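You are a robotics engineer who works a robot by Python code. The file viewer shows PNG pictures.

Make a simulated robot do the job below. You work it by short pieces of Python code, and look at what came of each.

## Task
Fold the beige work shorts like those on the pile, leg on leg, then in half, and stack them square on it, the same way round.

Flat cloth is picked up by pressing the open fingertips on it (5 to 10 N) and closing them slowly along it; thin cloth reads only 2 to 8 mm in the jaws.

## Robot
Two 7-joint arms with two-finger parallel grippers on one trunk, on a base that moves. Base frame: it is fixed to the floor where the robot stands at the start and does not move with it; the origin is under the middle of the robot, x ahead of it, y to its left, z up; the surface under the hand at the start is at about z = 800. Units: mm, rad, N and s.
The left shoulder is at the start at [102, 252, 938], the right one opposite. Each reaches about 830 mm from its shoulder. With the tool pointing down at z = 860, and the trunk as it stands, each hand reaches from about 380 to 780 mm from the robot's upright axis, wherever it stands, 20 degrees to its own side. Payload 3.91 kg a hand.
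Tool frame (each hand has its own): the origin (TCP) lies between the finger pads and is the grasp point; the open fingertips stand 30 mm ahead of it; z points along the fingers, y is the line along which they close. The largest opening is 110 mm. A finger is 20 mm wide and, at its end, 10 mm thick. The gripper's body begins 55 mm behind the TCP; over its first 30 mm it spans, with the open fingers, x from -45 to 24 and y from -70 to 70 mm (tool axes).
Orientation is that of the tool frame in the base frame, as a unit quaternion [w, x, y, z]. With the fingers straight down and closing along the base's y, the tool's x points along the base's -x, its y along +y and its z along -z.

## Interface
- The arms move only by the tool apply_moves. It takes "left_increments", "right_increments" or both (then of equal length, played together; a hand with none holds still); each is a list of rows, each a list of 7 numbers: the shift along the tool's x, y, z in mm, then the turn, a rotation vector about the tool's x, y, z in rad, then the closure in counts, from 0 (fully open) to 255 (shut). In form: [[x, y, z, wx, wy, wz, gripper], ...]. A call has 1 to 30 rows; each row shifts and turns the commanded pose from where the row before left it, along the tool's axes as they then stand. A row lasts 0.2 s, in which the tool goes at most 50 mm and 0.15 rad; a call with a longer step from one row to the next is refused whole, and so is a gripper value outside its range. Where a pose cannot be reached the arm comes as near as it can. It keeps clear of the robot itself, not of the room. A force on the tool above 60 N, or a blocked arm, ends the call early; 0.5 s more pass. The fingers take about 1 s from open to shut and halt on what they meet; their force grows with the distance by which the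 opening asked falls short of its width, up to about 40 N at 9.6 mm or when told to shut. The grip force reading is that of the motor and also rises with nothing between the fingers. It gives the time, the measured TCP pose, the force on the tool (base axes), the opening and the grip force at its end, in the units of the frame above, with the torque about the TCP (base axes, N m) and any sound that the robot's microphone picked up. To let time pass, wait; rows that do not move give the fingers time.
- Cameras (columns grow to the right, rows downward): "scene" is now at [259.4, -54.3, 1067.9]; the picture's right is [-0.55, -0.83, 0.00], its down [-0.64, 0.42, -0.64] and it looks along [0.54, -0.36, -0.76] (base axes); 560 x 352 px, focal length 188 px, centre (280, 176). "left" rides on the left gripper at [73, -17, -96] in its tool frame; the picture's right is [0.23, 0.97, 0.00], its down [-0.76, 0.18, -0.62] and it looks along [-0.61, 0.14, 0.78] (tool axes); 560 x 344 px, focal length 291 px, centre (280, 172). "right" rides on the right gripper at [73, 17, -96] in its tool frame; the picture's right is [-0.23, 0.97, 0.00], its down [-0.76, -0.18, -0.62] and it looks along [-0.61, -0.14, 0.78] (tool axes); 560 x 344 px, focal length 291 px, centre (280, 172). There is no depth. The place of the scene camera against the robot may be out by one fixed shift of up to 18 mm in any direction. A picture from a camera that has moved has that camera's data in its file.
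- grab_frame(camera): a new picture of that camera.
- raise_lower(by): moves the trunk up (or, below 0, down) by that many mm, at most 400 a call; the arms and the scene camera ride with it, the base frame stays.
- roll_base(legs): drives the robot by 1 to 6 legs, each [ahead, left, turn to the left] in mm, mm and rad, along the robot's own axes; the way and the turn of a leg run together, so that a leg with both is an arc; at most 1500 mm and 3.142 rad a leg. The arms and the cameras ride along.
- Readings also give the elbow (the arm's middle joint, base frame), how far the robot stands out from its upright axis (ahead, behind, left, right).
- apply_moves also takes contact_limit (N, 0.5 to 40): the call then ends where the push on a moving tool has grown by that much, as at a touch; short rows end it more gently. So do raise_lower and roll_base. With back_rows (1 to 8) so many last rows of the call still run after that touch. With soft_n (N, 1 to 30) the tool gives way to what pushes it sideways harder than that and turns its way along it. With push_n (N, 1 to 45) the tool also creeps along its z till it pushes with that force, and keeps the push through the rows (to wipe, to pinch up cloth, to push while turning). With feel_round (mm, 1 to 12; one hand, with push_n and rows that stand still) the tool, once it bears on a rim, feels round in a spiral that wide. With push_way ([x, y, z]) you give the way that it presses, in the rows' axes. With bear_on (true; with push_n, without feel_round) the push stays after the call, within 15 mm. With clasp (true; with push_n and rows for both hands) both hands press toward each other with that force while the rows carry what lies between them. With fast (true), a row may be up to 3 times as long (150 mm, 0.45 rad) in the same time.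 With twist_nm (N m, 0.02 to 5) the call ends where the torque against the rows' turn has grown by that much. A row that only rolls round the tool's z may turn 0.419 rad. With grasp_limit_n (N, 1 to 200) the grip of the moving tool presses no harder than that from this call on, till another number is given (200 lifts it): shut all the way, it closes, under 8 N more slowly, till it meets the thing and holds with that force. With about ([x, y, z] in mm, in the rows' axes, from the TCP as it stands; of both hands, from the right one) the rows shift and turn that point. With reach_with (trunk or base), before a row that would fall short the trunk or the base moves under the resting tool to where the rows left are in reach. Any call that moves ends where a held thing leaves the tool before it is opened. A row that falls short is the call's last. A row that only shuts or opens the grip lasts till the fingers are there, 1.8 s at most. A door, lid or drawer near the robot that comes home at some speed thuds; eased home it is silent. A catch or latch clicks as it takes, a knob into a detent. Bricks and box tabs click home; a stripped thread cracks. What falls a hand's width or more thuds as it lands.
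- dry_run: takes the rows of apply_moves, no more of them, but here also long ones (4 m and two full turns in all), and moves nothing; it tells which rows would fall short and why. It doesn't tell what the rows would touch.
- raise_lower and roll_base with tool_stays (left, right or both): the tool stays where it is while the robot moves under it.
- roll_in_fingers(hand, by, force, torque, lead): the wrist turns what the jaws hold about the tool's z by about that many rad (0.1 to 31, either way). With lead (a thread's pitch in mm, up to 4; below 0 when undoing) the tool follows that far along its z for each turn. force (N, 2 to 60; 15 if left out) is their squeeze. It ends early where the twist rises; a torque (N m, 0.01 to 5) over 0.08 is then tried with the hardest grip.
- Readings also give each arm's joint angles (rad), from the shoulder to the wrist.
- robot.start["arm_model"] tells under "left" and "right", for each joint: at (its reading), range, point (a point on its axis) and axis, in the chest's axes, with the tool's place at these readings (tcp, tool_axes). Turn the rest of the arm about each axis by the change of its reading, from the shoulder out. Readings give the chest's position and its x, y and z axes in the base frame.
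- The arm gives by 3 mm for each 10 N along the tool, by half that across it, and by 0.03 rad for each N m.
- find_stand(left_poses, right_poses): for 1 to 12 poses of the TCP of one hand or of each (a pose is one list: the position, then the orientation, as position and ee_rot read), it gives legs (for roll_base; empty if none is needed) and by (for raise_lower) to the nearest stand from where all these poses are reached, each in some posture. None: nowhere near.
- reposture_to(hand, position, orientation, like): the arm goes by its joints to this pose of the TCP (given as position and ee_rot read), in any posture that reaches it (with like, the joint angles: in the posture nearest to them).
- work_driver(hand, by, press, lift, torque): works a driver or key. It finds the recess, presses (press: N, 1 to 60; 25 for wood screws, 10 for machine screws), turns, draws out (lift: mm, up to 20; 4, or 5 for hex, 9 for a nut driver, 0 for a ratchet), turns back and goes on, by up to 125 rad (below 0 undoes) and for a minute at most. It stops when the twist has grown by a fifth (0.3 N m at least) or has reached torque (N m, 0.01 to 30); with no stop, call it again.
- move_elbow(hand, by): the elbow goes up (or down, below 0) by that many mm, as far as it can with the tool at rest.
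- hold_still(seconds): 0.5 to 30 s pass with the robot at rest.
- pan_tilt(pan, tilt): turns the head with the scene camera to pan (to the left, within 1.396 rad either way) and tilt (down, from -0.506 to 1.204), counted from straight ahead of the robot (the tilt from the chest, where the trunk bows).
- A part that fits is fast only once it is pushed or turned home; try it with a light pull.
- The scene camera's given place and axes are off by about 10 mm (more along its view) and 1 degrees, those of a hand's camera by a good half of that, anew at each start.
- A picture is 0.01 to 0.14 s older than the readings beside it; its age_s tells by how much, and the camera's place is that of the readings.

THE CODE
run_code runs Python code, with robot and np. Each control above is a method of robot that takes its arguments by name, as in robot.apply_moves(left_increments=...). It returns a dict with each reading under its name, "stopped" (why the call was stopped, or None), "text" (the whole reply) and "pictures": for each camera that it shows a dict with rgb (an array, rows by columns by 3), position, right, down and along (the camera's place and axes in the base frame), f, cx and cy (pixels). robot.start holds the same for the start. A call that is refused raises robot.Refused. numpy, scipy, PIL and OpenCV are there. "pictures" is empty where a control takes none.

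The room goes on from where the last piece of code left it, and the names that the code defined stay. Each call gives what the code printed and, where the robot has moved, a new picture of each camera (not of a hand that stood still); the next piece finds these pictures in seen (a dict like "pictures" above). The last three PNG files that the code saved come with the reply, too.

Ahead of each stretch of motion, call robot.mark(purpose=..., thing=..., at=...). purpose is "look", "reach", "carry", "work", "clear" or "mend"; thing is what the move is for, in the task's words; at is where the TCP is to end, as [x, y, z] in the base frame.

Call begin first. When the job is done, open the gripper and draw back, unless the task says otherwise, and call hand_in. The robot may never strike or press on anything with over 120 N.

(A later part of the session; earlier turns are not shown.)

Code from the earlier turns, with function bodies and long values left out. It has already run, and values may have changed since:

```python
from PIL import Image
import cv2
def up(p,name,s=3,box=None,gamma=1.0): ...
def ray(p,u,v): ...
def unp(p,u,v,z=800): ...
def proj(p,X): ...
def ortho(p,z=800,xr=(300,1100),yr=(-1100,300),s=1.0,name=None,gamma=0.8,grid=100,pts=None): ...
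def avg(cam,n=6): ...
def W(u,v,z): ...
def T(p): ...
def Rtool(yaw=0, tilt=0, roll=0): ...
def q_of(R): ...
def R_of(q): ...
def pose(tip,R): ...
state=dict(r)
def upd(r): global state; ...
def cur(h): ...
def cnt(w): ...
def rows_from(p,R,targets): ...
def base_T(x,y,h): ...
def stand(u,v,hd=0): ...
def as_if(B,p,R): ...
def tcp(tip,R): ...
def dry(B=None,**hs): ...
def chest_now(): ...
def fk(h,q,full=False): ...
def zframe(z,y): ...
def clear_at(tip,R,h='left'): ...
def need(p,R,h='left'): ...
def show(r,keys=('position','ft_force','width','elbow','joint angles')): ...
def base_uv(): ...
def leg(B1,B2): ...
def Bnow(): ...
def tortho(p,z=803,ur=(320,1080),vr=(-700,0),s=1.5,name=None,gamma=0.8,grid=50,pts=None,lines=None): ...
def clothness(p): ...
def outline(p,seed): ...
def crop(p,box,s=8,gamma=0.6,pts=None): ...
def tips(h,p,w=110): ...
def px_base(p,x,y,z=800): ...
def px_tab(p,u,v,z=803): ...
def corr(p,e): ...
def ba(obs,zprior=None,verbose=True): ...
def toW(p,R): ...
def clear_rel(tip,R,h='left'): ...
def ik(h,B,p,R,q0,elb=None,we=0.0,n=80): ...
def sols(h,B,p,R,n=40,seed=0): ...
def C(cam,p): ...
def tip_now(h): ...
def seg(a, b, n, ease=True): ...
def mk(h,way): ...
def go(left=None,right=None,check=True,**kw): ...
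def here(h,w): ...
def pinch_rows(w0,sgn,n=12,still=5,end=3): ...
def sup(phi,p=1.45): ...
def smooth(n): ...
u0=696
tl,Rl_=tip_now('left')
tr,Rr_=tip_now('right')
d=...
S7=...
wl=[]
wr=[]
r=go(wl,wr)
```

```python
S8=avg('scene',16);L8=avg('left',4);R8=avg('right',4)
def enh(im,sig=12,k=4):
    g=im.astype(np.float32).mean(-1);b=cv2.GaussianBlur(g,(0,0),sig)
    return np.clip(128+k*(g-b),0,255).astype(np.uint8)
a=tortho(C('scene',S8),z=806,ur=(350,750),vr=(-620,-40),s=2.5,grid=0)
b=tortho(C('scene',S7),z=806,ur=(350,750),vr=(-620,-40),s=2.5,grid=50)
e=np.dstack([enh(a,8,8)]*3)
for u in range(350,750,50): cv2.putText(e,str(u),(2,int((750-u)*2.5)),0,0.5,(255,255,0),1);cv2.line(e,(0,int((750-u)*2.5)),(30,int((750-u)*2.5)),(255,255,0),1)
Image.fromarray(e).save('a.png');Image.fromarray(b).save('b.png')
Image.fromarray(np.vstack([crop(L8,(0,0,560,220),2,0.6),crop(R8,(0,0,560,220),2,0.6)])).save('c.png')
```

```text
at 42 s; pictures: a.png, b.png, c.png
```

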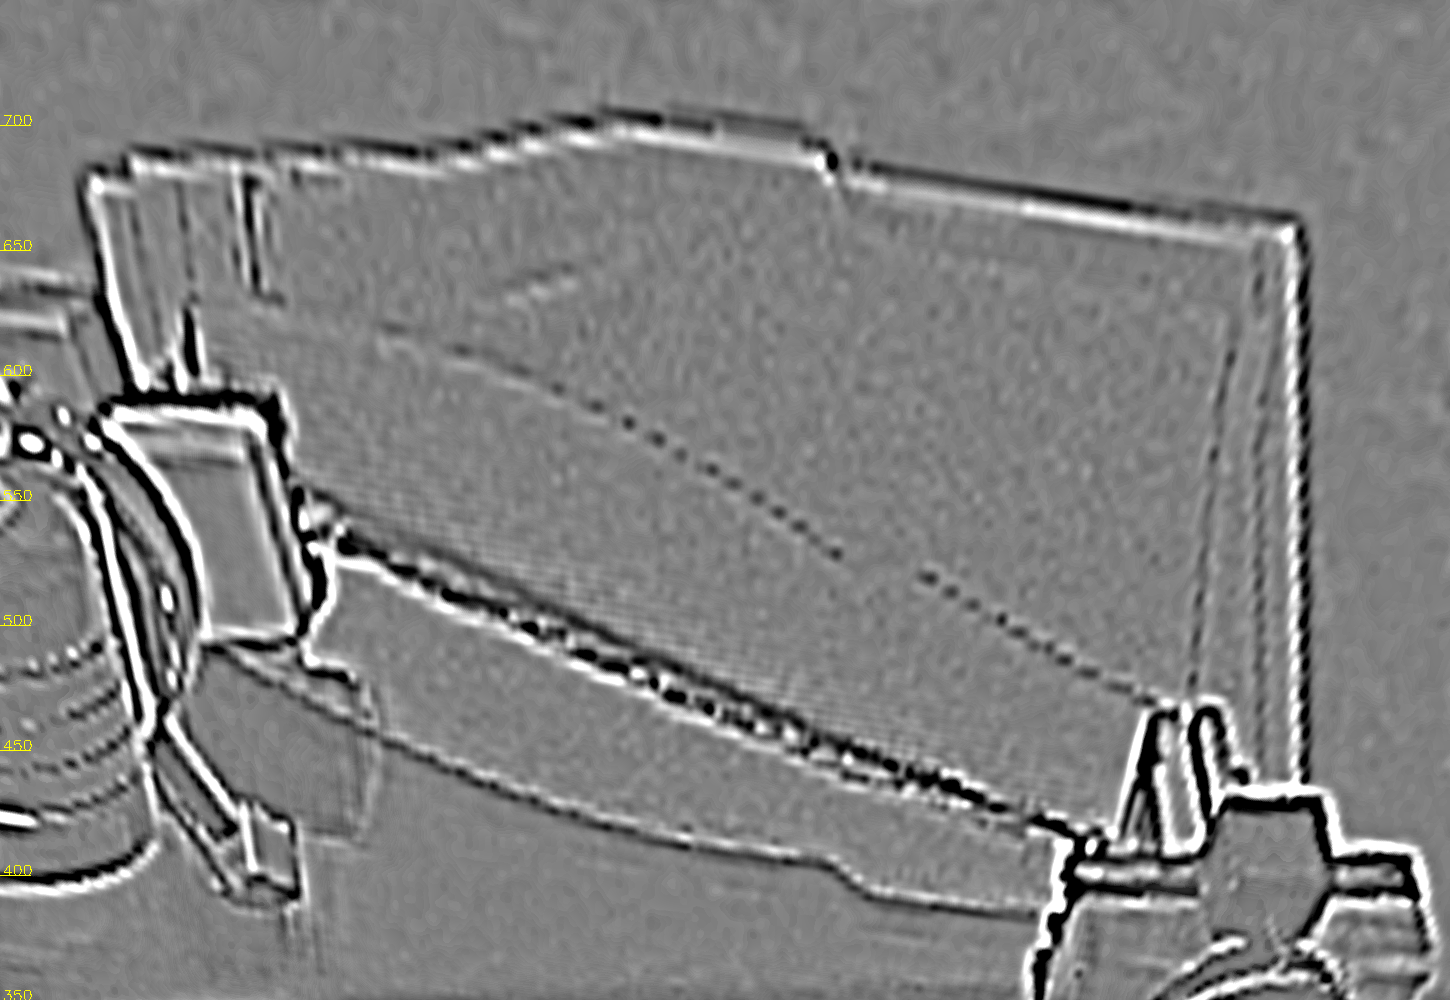

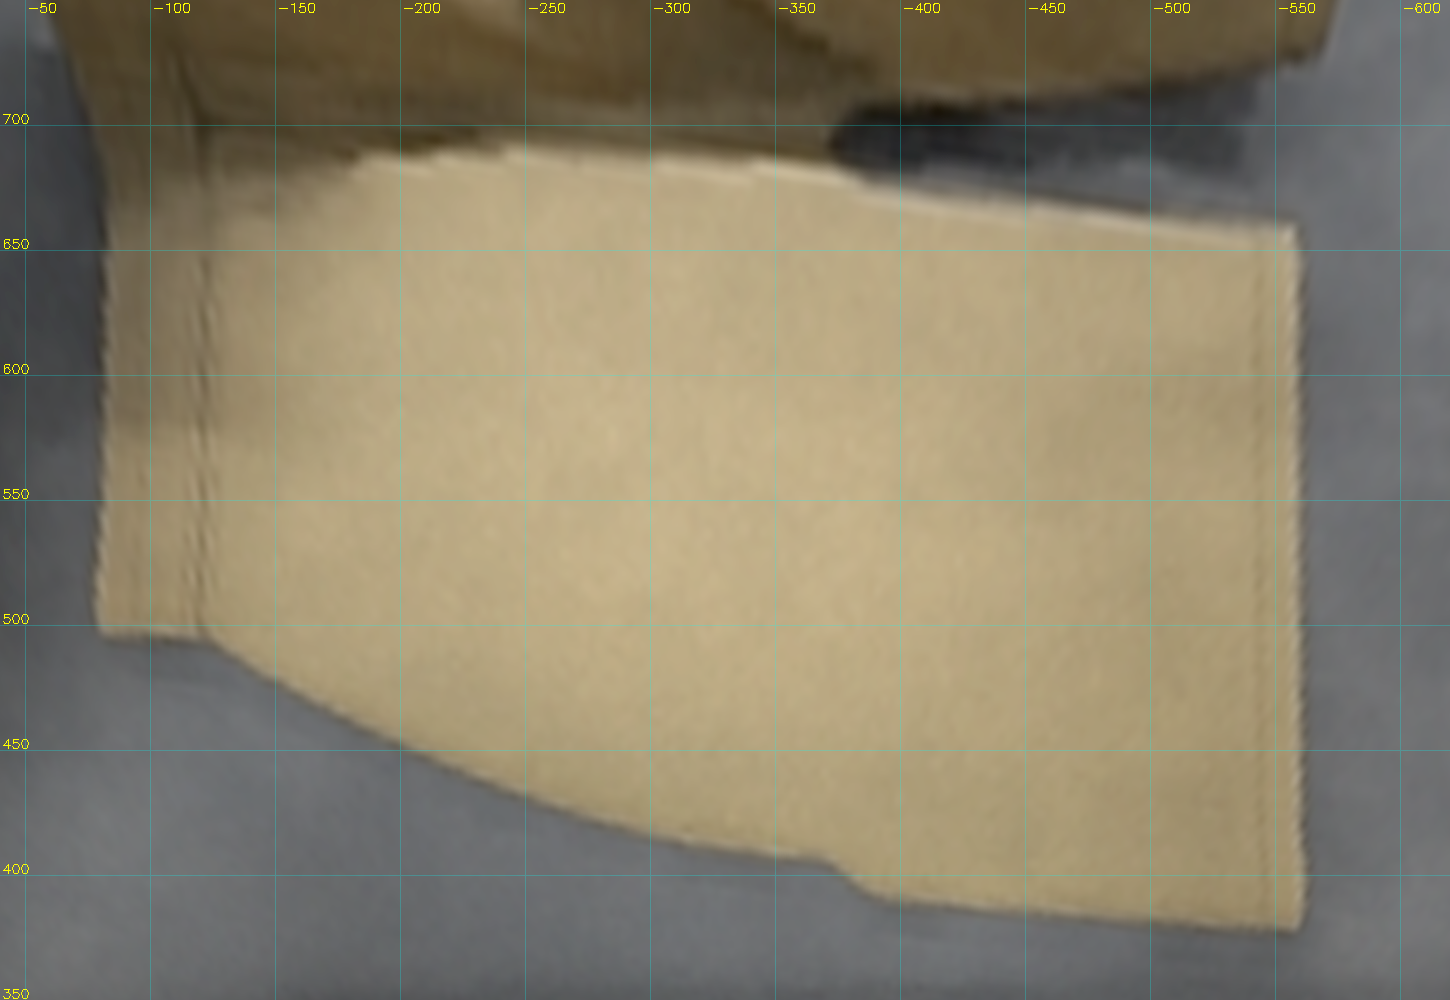

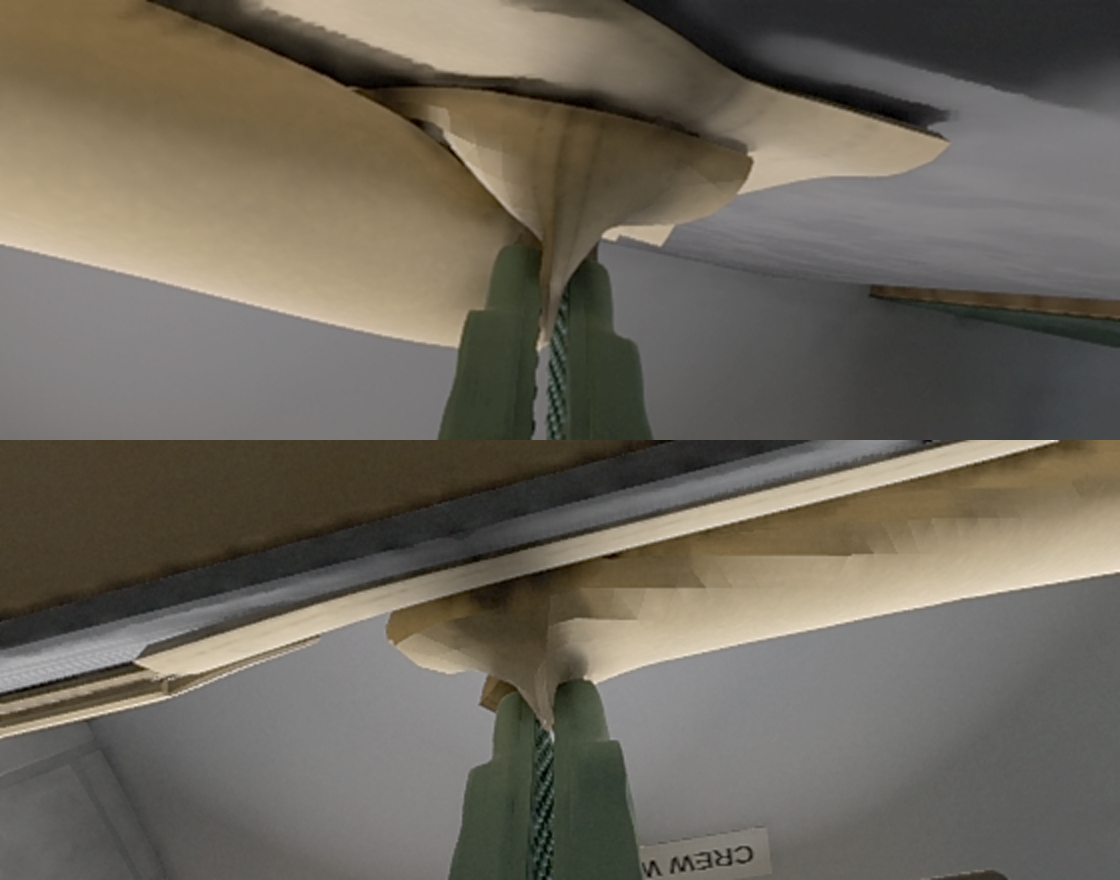

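```python
Sc=C('scene',S8);Lc=C('left',L8);Rc=C('right',R8)
edge=[(200,312),(400,332),(520,370),(630,424),(760,500),(838,553),(930,578),(1050,648),(1150,700)]
Lsil=np.array([(0,244),(150,280),(300,322),(455,347)])/2
Rsil=np.array([(600,682-440),(650,662-440),(800,630-440),(950,600-440),(1120,573-440)])/2
for c,rw in edge:
    P=W(750-rw/2.5,-40-c/2.5,806);o=Sc['position'];out=[]
    for cam,sil in((Lc,Lsil),(Rc,Rsil)):
        best=None
        for z in np.arange(806,920,0.5):
            Q=o+(P-o)*(o[2]-z)/(o[2]-806);uv=proj(cam,Q)
            if sil[0,0]<=uv[0]<=sil[-1,0]:
                e=abs(uv[1]-np.interp(uv[0],sil[:,0],sil[:,1]))
                if e<1.5 and (best is None or e<best[0]): best=(e,T(Q).round())
        out.append(None if best is None else best[1])
    print(T(P).round(),out)
print(T(Sc['position']),T(Lc['position']),T(Rc['position']))
```

```text
[ 625. -120.  806.] [None, None]
[ 617. -200.  806.] [array([ 546., -221.,  867.]), None]
[ 602. -248.  806.] [None, None]
[ 580. -292.  806.] [None, array([ 528., -298.,  854.])]
[ 550. -344.  806.] [None, array([ 507., -344.,  848.])]
[ 529. -375.  806.] [None, array([ 491., -372.,  845.])]
[ 519. -412.  806.] [None, array([ 484., -406.,  843.])]
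[ 491. -460.  806.] [None, array([ 462., -451.,  839.])]
[ 470. -500.  806.] [None, None]
[ 126.966 -341.703 1224.862] [ 399.83  -154.111  844.436] [ 282.263 -478.034  805.234]
at 42 s; pictures: none, as the robot has not moved
```

```python
from scipy.interpolate import CubicSpline, PchipInterpolator
def spline(keys,n):
    # keys: rows of (u,v,z,tilt,...) ; evenly by chord length, eased
    K=np.array(keys,float);d=np.r_[0,np.cumsum(np.linalg.norm(np.diff(K[:,:3],axis=0),axis=1)+1e-3)];d/=d[-1]
    return PchipInterpolator(d,K)(smooth(n))
def track(h,way,B=None):
    B=Bnow() if B is None else B
    q=np.array(state[h+'_joint angles']);out=[]
    for t,R,w in way:
        q,ok,el=ik(h,B,tcp(W(*t),R),R,q);out.append((ok,el.round(),T(W(*t)-220*R[:,2]).round(),round(T(tcp(W(*t),R)+R@[73,0,-96])[2])))
    return out
wl=[(k[:3],Rtool(0,k[3]),0) for k in spline([(542,-141,848.6,60),(600,-141,905,76),(652,-142,958,98)],12)]
wr=[(k[:3],Rtool(0,k[3]),0) for k in spline([(428,-494.7,842,73),(530,-493,965,95),(628,-492,1066,120)],12)]
for a,b in zip(track('left',wl)[1::2],track('right',wr)[1::2]): print(a,b)
print(robot.dry_run(left_increments=mk('left',wl),right_increments=mk('right',wr))['text'])
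```

```text
(np.True_, array([ 261.,  131., 1070.]), array([ 359., -141.,  961.]), 854) (np.True_, array([ 252., -786., 1016.]), array([ 235., -494.,  918.]), 826)
(np.True_, array([ 263.,  128., 1070.]), array([ 371., -141.,  962.]), 859) (np.True_, array([ 256., -786., 1032.]), array([ 264., -494.,  932.]), 850)
(np.True_, array([ 267.,  123., 1067.]), array([ 385., -141.,  959.]), 864) (np.True_, array([ 262., -781., 1047.]), array([ 304., -493.,  944.]), 877)
(np.True_, array([ 272.,  116., 1061.]), array([ 402., -141.,  950.]), 867) (np.True_, array([ 271., -771., 1057.]), array([ 352., -493.,  952.]), 903)
(np.True_, array([ 277.,  107., 1053.]), array([ 420., -142.,  937.]), 868) (np.True_, array([ 281., -756., 1061.]), array([ 401., -492.,  955.]), 925)
(np.True_, array([ 282.,   98., 1046.]), array([ 434., -142.,  927.]), 868) (np.True_, array([ 290., -741., 1062.]), array([ 437., -492.,  956.]), 940)
every row is in reach
at 42 s; pictures: scene
```

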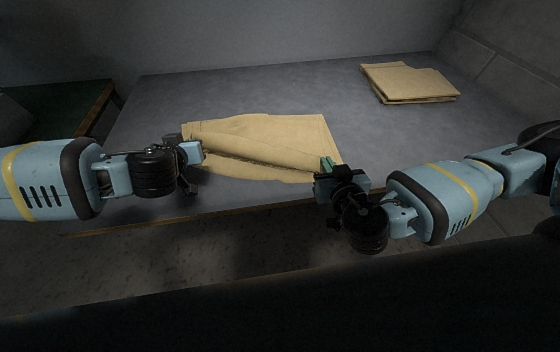

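```python
wl=[(k[:3],Rtool(0,k[3]),0) for k in spline([(542,-141,848.6,60),(598,-141,907,75),(652,-142,958,98)],12)]
wr=[(k[:3],Rtool(0,k[3]),0) for k in spline([(428,-494.7,842,73),(455,-494,885,74),(535,-493,972,94),(628,-492,1066,120)],12)]
print([T(tcp(W(*t),R)+R@[73,17,-96])[[0,2]].round() for t,R,w in wr[:6]])
robot.mark(purpose="mend",thing="far leg laid too near, with its edge curled back",at=list(tcp(W(*wr[-1][0]),wr[-1][1])))
r=go(wl,wr)
if r:
    S9=avg('scene',8);up(S9,'a.png',5,box=(120,10,410,220),gamma=0.7)
```

```text
[array([294., 822.]), array([305., 838.]), array([319., 855.]), array([340., 869.]), array([366., 877.]), array([397., 885.])]
t 44.7 stopped: None base [9.3, -335.7, 0.242]
  left tip(uvz) [ 651.9 -141.9  957.5] F [-0.1, 0.1, -0.5] w 4.6 gf 40.2 elbow [ 282.   98. 1047.] q [2.018, 0.63, -1.922, 1.698, -0.464, -1.211, 2.059]
  right tip(uvz) [ 627.7 -492.7 1065.9] F [-2.4, -2.4, -0.5] w 3.0 gf 40.0 elbow [ 289. -743. 1059.] q [2.059, 0.597, -1.888, 1.712, -0.742, -1.391, 2.084]
  ["left joints allow a turn about the tool's z of: [5.411, -3.142]", "right joints allow a turn about the tool's z of: [1.047, -5.411]"]
at 46 s; pictures: scene, right, left, a.png
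```

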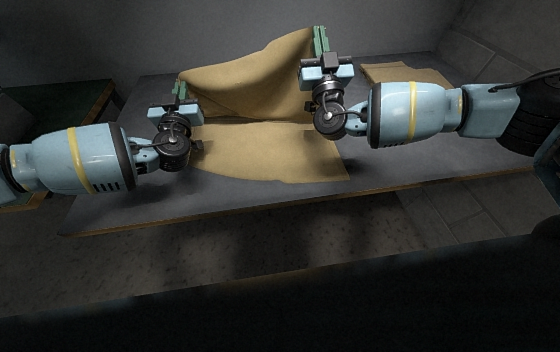

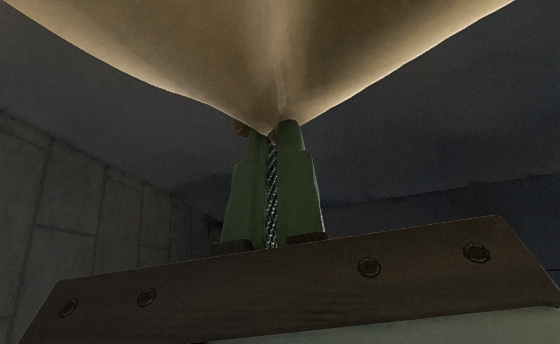

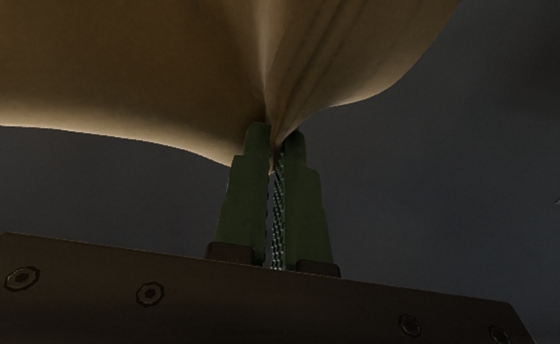

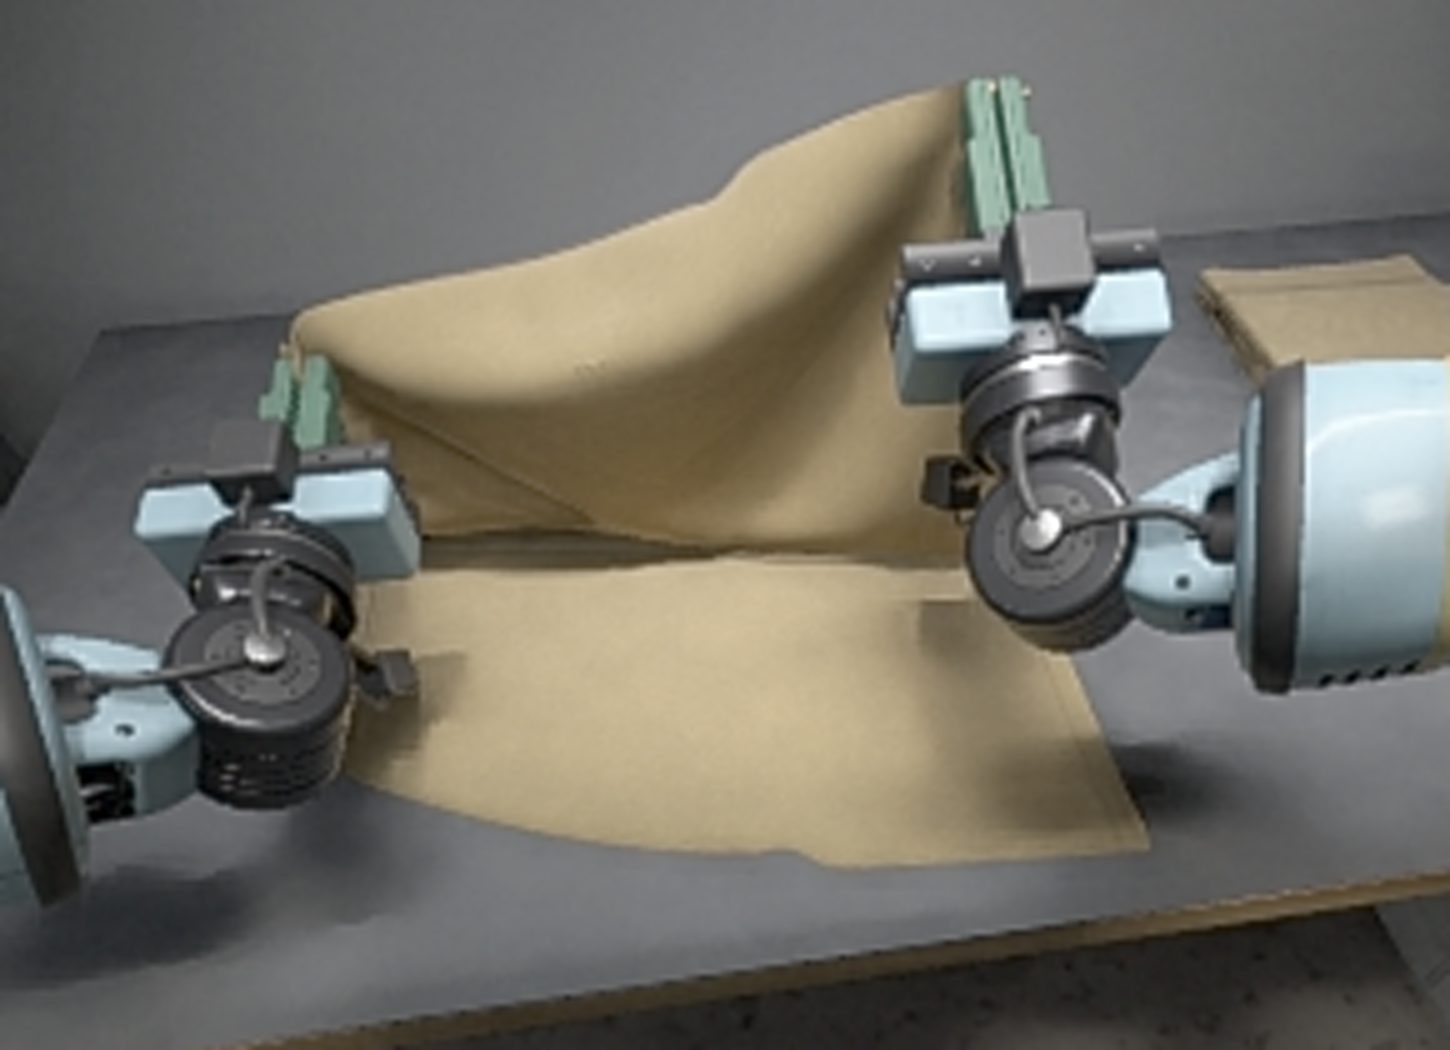

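```python
a=here('left',0);b=here('right',0)
wl=seg(a,(a[0]+[0,18,0],a[1],0),6,False);wr=seg(b,(b[0]+[0,-20,0],b[1],0),6,False)
robot.mark(purpose="mend",thing="slack edge of the far leg",at=list(tcp(W(*wr[-1][0]),wr[-1][1])))
r=go(wl,wr,contact_limit=4)
if r:
    S9=avg('scene',8);up(S9,'a.png',5,box=(120,10,410,220),gamma=0.7)
```

```text
t 48.0 stopped: stopped in row 6 (left hand): the force on the tool changed by as much as was asked; the commanded pose now lies on the row's line, as far along as the tool got base [9.3, -335.7, 0.242]
  left tip(uvz) [ 651.9 -127.7  958.4] F [0.1, -2.4, 0.2] w 4.6 gf 40.1 elbow [ 274.  109. 1047.] q [2.018, 0.672, -1.916, 1.71, -0.483, -1.175, 2.065]
  right tip(uvz) [ 627.6 -508.9 1065.6] F [-2.6, -0.3, -0.9] w 3.0 gf 39.9 elbow [ 283. -756. 1063.] q [2.075, 0.639, -1.906, 1.73, -0.747, -1.372, 2.107]
  ["left joints allow a turn about the tool's z of: [5.411, -3.316]", "right joints allow a turn about the tool's z of: [1.047, -5.411]", "stopped in row 6 (left hand): the force on the tool changed by as much as was asked; the commanded pose now lies on the row's line, as far along as the tool got"]
at 48 s; pictures: scene, right, left, a.png
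```

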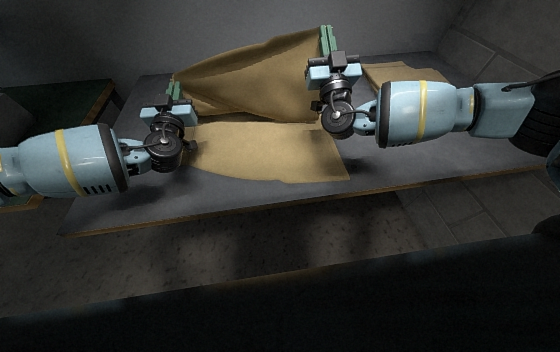

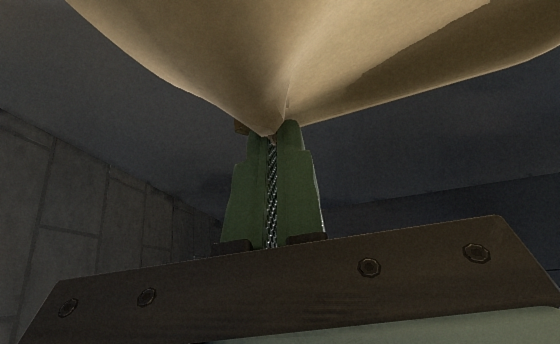

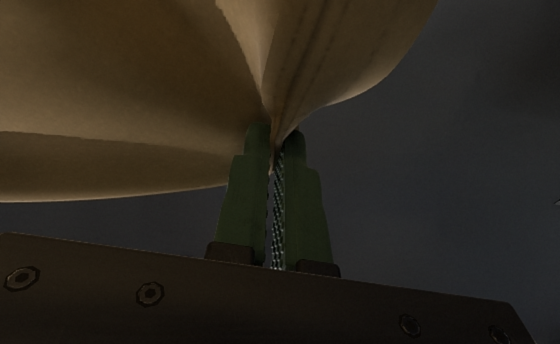

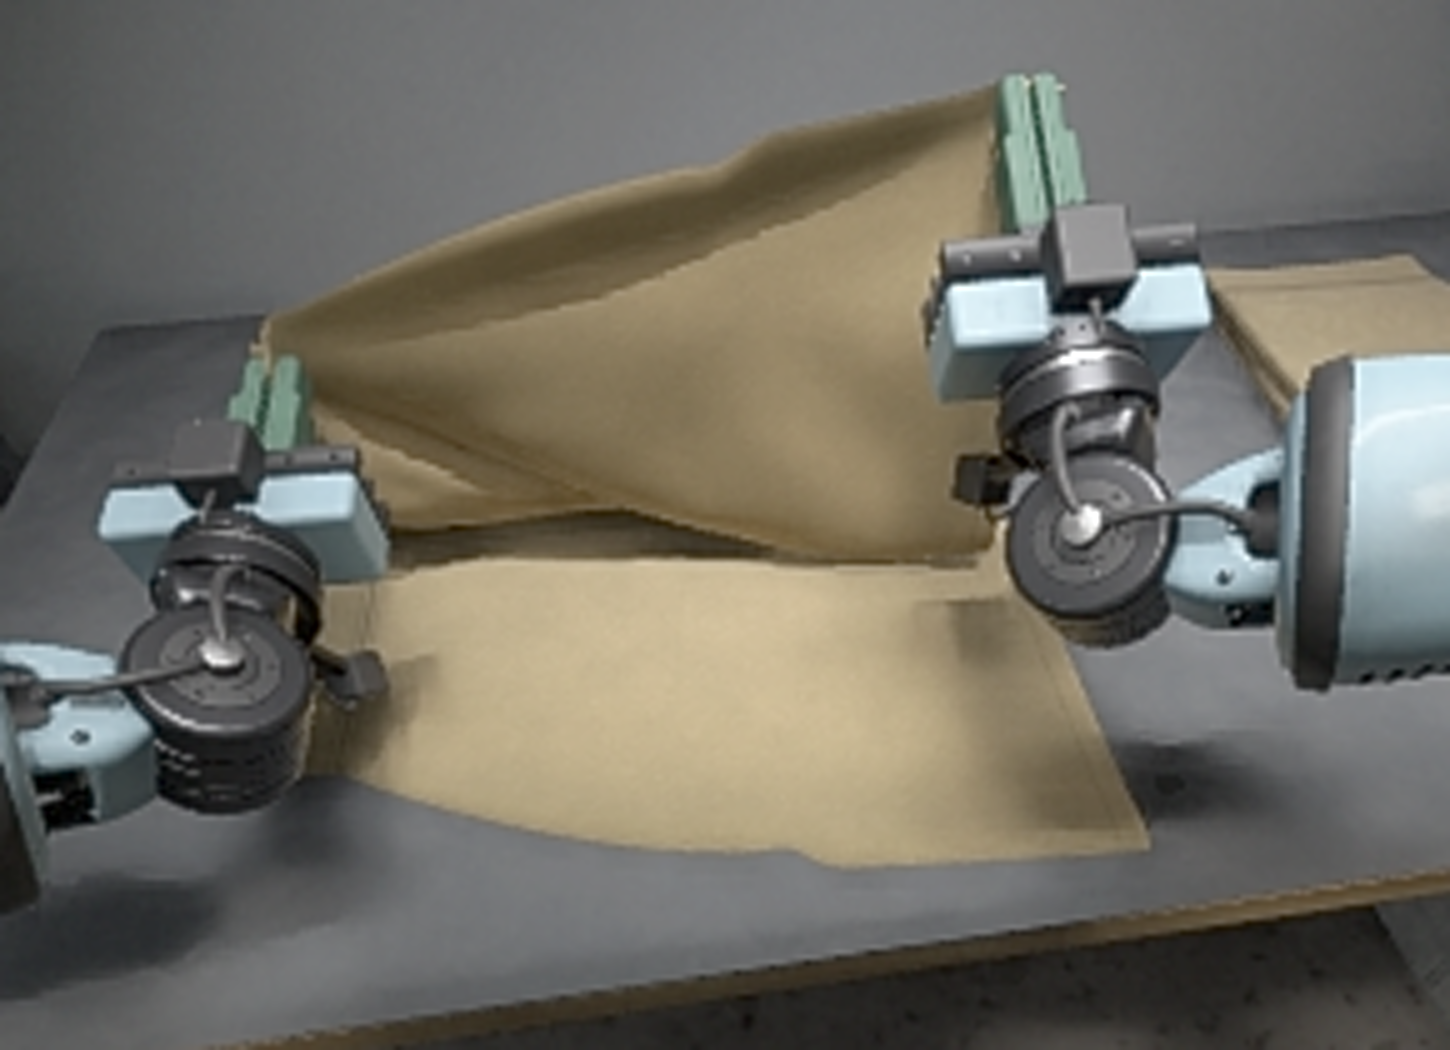

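```python
def camclear(h,t,R):
    c=T(tcp(W(*t),R)+R@[73,-17 if h=='left' else 17,-96])
    return np.hypot(max(0,338-c[0]),max(0,c[2]-805))
def taut(kl,kr,D,share=0.5):
    out=[]
    for a,b in zip(kl,kr):
        dv=np.sqrt(D**2-(a[0]-b[0])**2-(a[2]-b[2])**2);e=dv-(a[1]-b[1])
        a[1]+=e*share;b[1]-=e*(1-share)
    return kl,kr
kl=spline([(652,-127.7,958.4,98),(617,-127.7,915,86),(582,-127.7,868,69)],12)
kr=spline([(627.6,-508.9,1065.6,120),(548,-508.9,972,102),(472,-508.9,870,72)],12)
kl,kr=taut(kl,kr,395.5,0.35)
wl=[(k[:3],Rtool(0,k[3]),0) for k in kl];wr=[(k[:3],Rtool(0,k[3]),0) for k in kr]
print(np.c_[kl,kr].round())
cl=[camclear('left',t,R) for t,R,w in wl];cr=[camclear('right',t,R) for t,R,w in wr];print(np.round(cl),np.round(cr))
if min(cl+cr)>33:
    robot.mark(purpose="work",thing="fold the far leg onto the near leg",at=list(tcp(W(*wr[-1][0]),wr[-1][1])))
    r=go(wl,wr)
    if r:
        S10=avg('scene',16);up(S10,'a.png',5,box=(120,60,410,240),gamma=0.7)
        a=tortho(C('scene',S10),z=806,ur=(350,750),vr=(-620,-40),s=2.5,grid=0);e=np.dstack([enh(a,8,8)]*3)
        for u in range(350,750,50): cv2.putText(e,str(u),(2,int((750-u)*2.5)),0,0.5,(255,255,0),1);cv2.line(e,(0,int((750-u)*2.5)),(30,int((750-u)*2.5)),(255,255,0),1)
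        Image.fromarray(e).save('b.png')
```

```text
[[ 648. -128.  954.   97.  619. -509. 1056.  119.]
 [ 643. -127.  948.   95.  608. -510. 1044.  117.]
 [ 638. -127.  941.   94.  595. -510. 1028.  114.]
 [ 631. -127.  933.   91.  580. -511. 1011.  110.]
 [ 624. -126.  923.   89.  563. -511.  991.  106.]
 [ 616. -126.  914.   86.  547. -512.  970.  102.]
 [ 609. -126.  904.   82.  530. -511.  949.   96.]
 [ 602. -127.  895.   79.  515. -511.  929.   91.]
 [ 595. -127.  886.   76.  501. -510.  910.   85.]
 [ 590. -127.  879.   73.  489. -509.  894.   80.]
 [ 585. -128.  873.   71.  479. -509.  880.   75.]
 [ 582. -128.  868.   69.  472. -508.  870.   72.]]
[61. 58. 55. 52. 49. 46. 43. 42. 41. 40. 40. 40.] [127. 117. 106.  93.  81.  68.  58.  49.  43.  39.  36.  36.]
t 51.2 stopped: None base [9.3, -335.7, 0.242]
  left tip(uvz) [ 581.8 -129.3  867.6] F [-0.1, -4.3, -0.1] w 4.6 gf 39.9 elbow [ 259.  132. 1060.] q [2.063, 0.756, -1.943, 1.965, 0.065, -1.162, 1.815]
  right tip(uvz) [ 471.9 -506.4  869.7] F [-1.2, 2.5, 0.0] w 3.0 gf 40.2 elbow [ 244. -801. 1030.] q [1.941, 0.808, -1.941, 2.325, -0.129, -1.513, 1.84]
  ["left joints allow a turn about the tool's z of: [5.236, -3.142]", "right joints allow a turn about the tool's z of: [2.967, -5.411]"]
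at 51 s; pictures: scene, right, left, a.png, b.png
```

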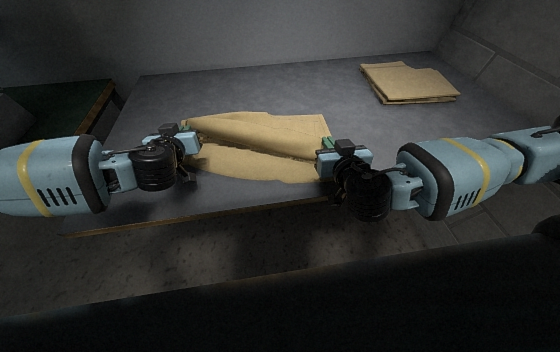

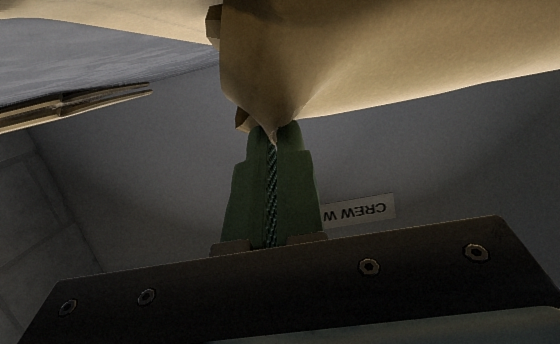

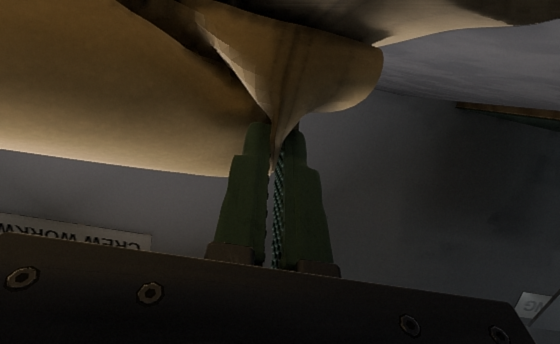

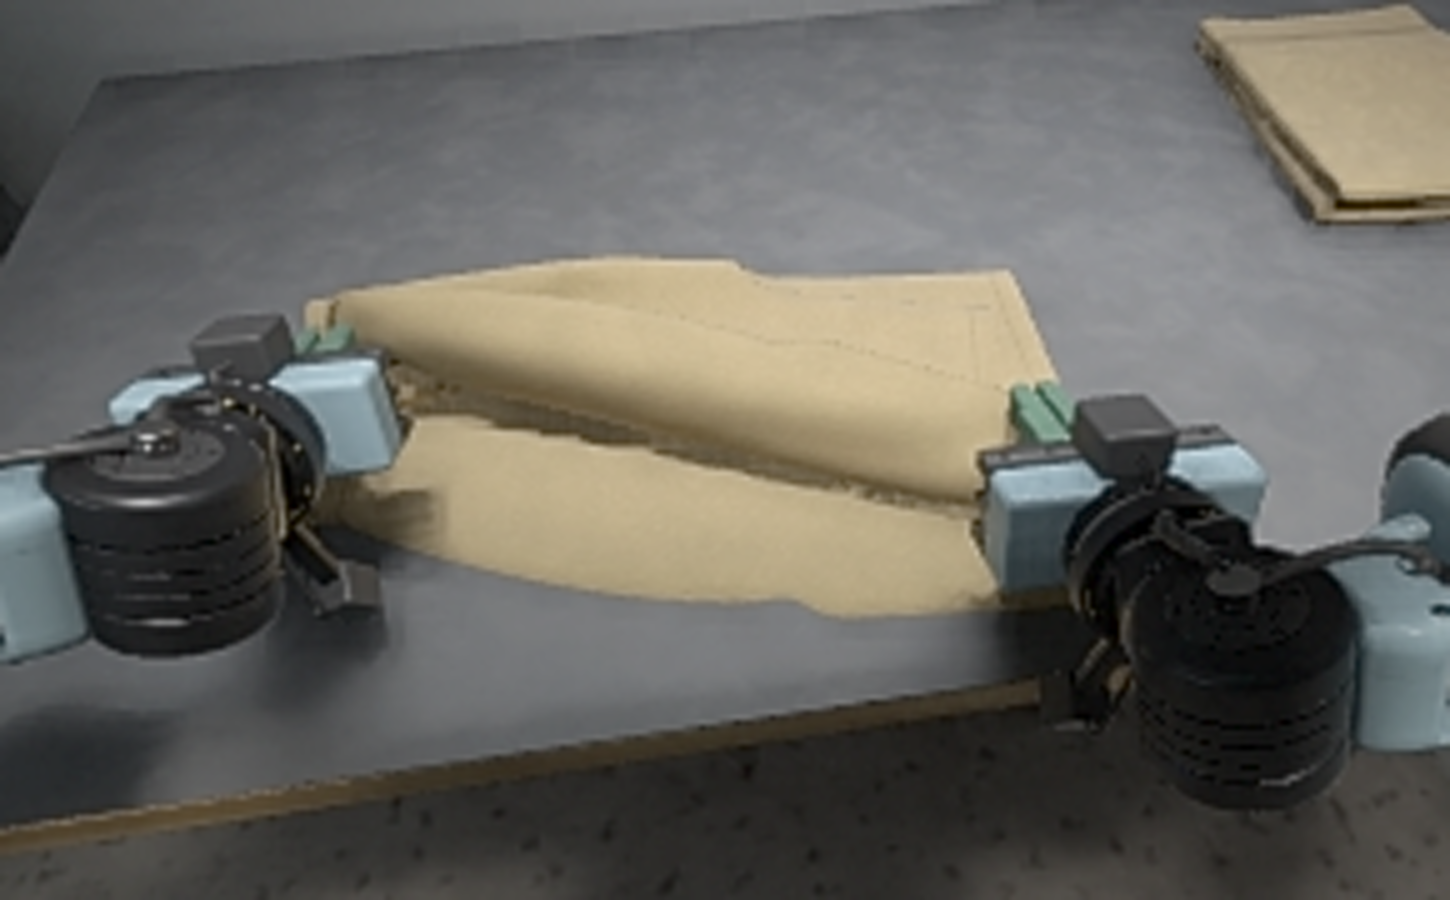

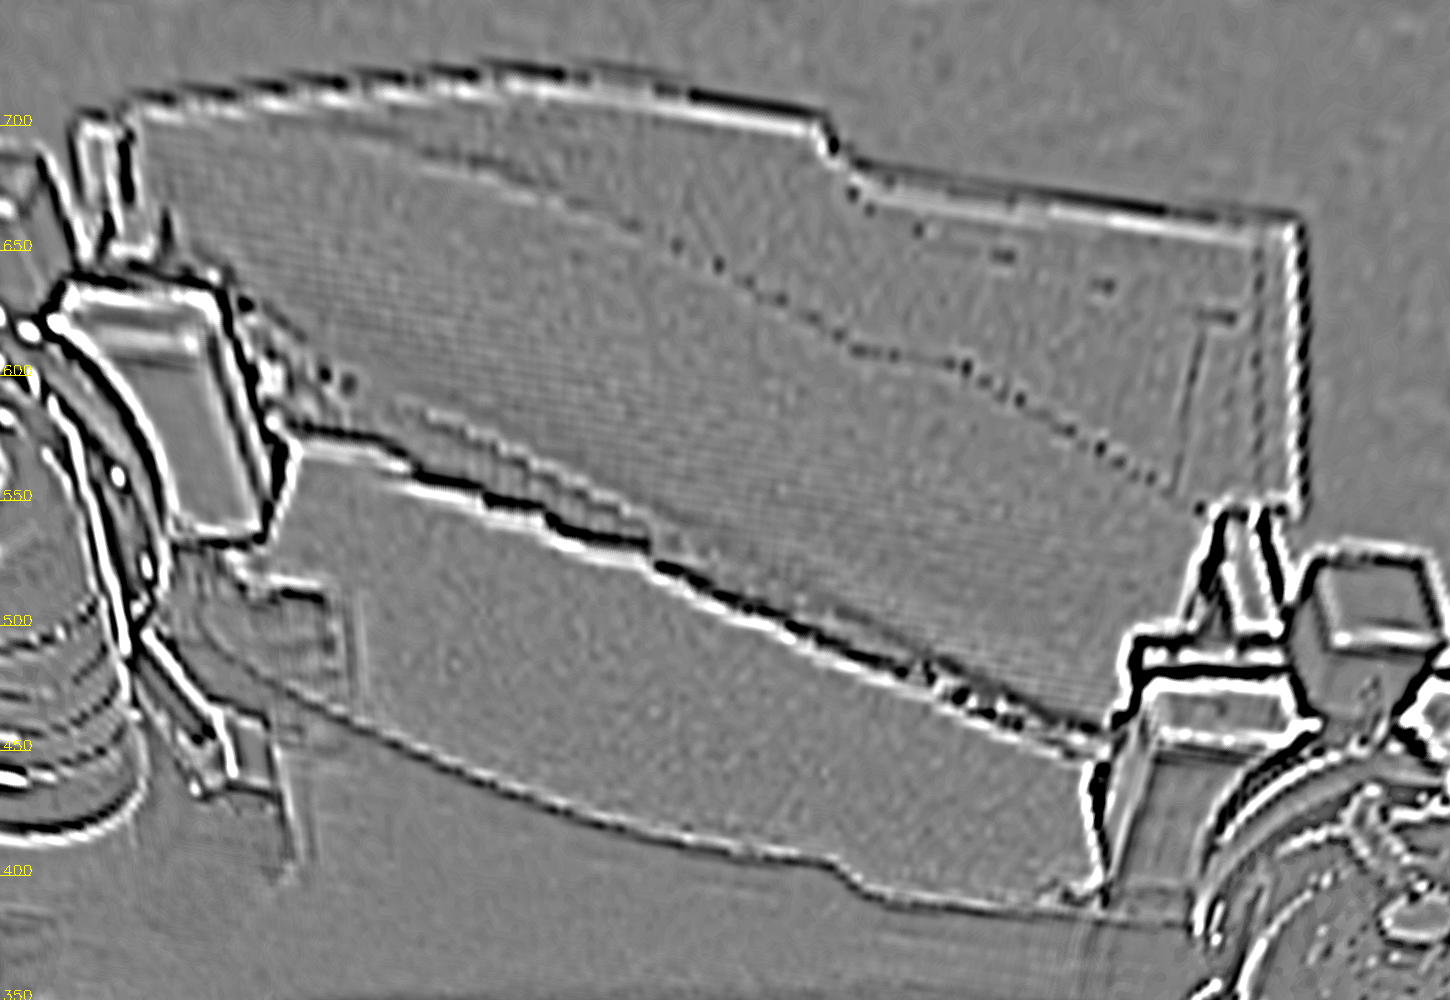

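```python
a=here('left',0)
b=((572,-130,856),Rtool(0,63),0)
c=((566,-112,856),Rtool(0,63),45)
d_=((470,-70,925),Rtool(0,45),70)
wl=seg(a,b,2)+seg(b,c,3,False)+seg(c,d_,6)
print(np.round([camclear('left',t,R) for t,R,w in wl]))
robot.mark(purpose="clear",thing="waist corner of the folded leg",at=list(tcp(W(*d_[0]),d_[1])))
r=go(wl,None)
def look(n=12,z=806,ur=(350,750),vr=(-620,-40),box=(120,60,410,240)):
    S=avg('scene',n);up(S,'a.png',5,box=box,gamma=0.7)
    a=tortho(C('scene',S),z=z,ur=ur,vr=vr,s=2.5,grid=0);e=np.dstack([enh(a,8,8)]*3);e=(0.6*e+0.4*a).astype(np.uint8)
    for u in range(int(np.ceil(ur[0]/50)*50),ur[1],50):
        y=int((ur[1]-u)*2.5);cv2.putText(e,str(u),(2,y),0,0.5,(255,255,0),1);cv2.line(e,(0,y),(30,y),(255,255,0),1)
        for v in range(int(np.ceil(vr[0]/50)*50),vr[1],50): cv2.circle(e,(int((vr[1]-v)*2.5),y),1,(255,0,0),-1)
    for v in range(int(np.ceil(vr[0]/50)*50),vr[1],50): x=int((vr[1]-v)*2.5);cv2.putText(e,str(v),(x+2,14),0,0.5,(255,255,0),1);cv2.line(e,(x,0),(x,25),(255,255,0),1)
    Image.fromarray(e).save('b.png');return S
S11=look()
```

```text
[ 42.  43.  43.  43.  43.  57.  77. 101. 124. 144. 158.]
t 54.2 stopped: None base [9.4, -335.7, 0.242]
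  left tip(uvz) [469.9 -69.6 925.1] F [-0.2, -0.1, 0.1] w 70.8 gf 0.1 elbow [ 177.  203. 1126.] q [2.396, 1.073, -1.908, 2.304, 0.833, -1.206, 1.422]
  right tip(uvz) [ 472.3 -507.1  870.2] F [-1.3, -1.6, -0.2] w 3.0 gf 39.6 elbow [ 244. -801. 1031.] q [1.941, 0.806, -1.941, 2.323, -0.127, -1.517, 1.841]
  ["left joints allow a turn about the tool's z of: [4.712, -1.745]"]
at 54 s; pictures: scene, left, a.png, b.png
```

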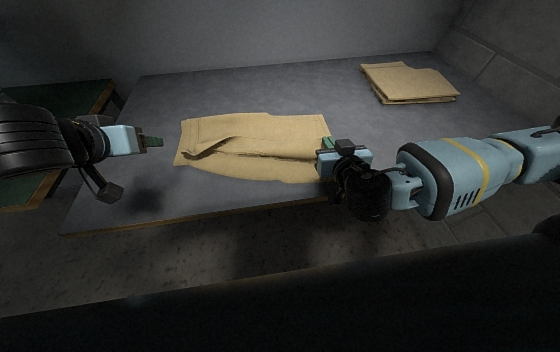

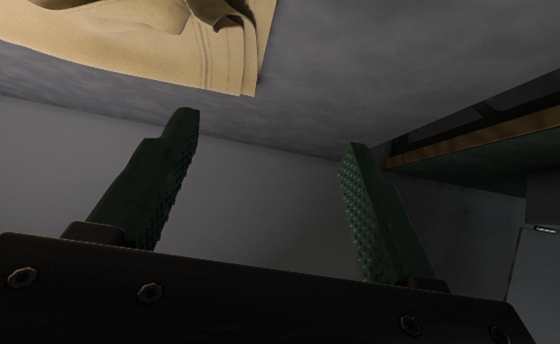

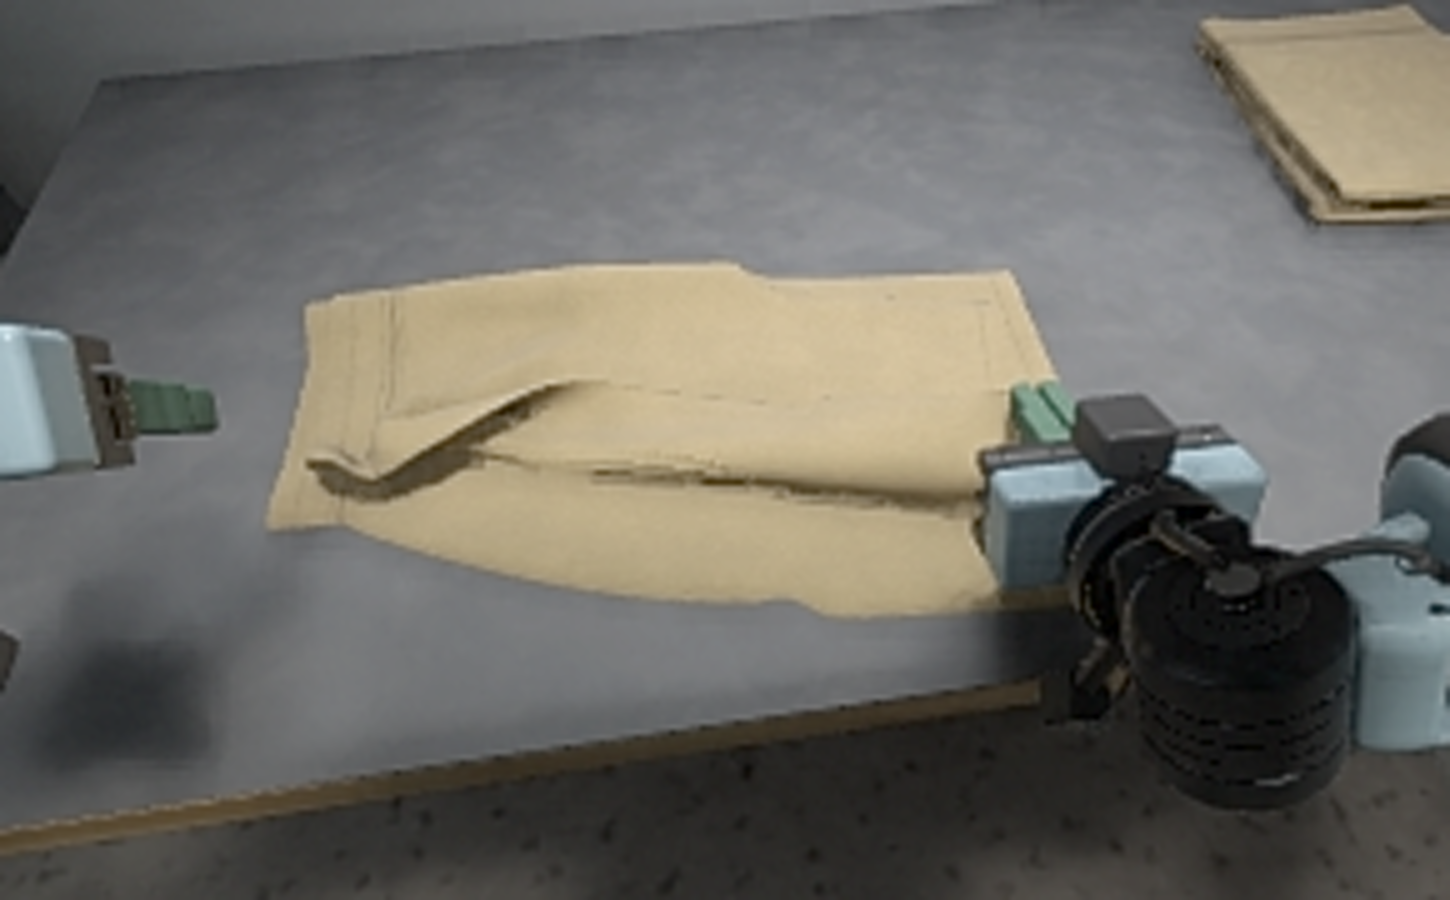

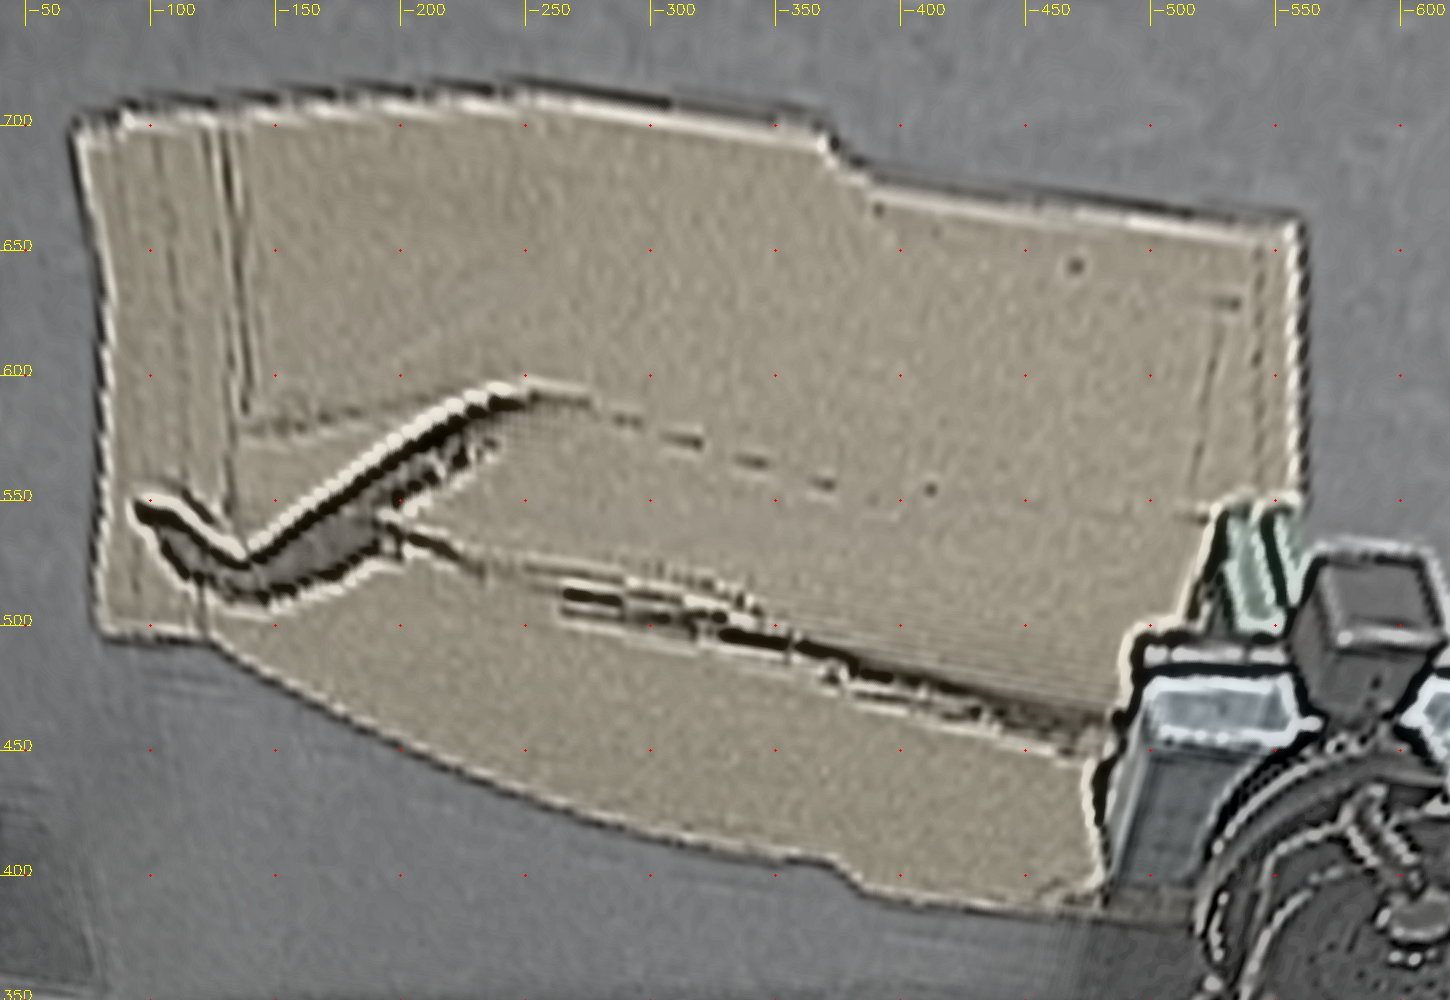

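```python
a=here('right',0)
b=((505,-548,935),Rtool(22,102),0)
wr=seg(a,b,8)
print(np.round([camclear('right',t,R) for t,R,w in wr]));print(track('right',wr)[-1])
robot.mark(purpose="work",thing="straighten the folded leg by its hem corner",at=list(tcp(W(*b[0]),b[1])))
r=go(None,wr)
if r: S12=look()
```

```text
[34. 33. 32. 32. 31. 31. 32. 32.]
(np.True_, array([ 169., -863., 1036.]), array([ 305., -629.,  889.]), 837)
t 56.3 stopped: None base [9.3, -335.7, 0.242]
  left tip(uvz) [470.  -69.5 925.1] F [-0.5, -0.1, 0.1] w 70.8 gf 0.0 elbow [ 177.  203. 1126.] q [2.396, 1.073, -1.906, 2.304, 0.833, -1.206, 1.422]
  right tip(uvz) [ 505.9 -547.3  935.4] F [-1.6, -1.5, -0.3] w 3.0 gf 40.1 elbow [ 169. -863. 1034.] q [1.899, 1.096, -1.988, 2.119, -1.059, -0.993, 2.302]
  ["right joints allow a turn about the tool's z of: [0.698, -5.411]"]
at 57 s; pictures: scene, right, a.png, b.png
```

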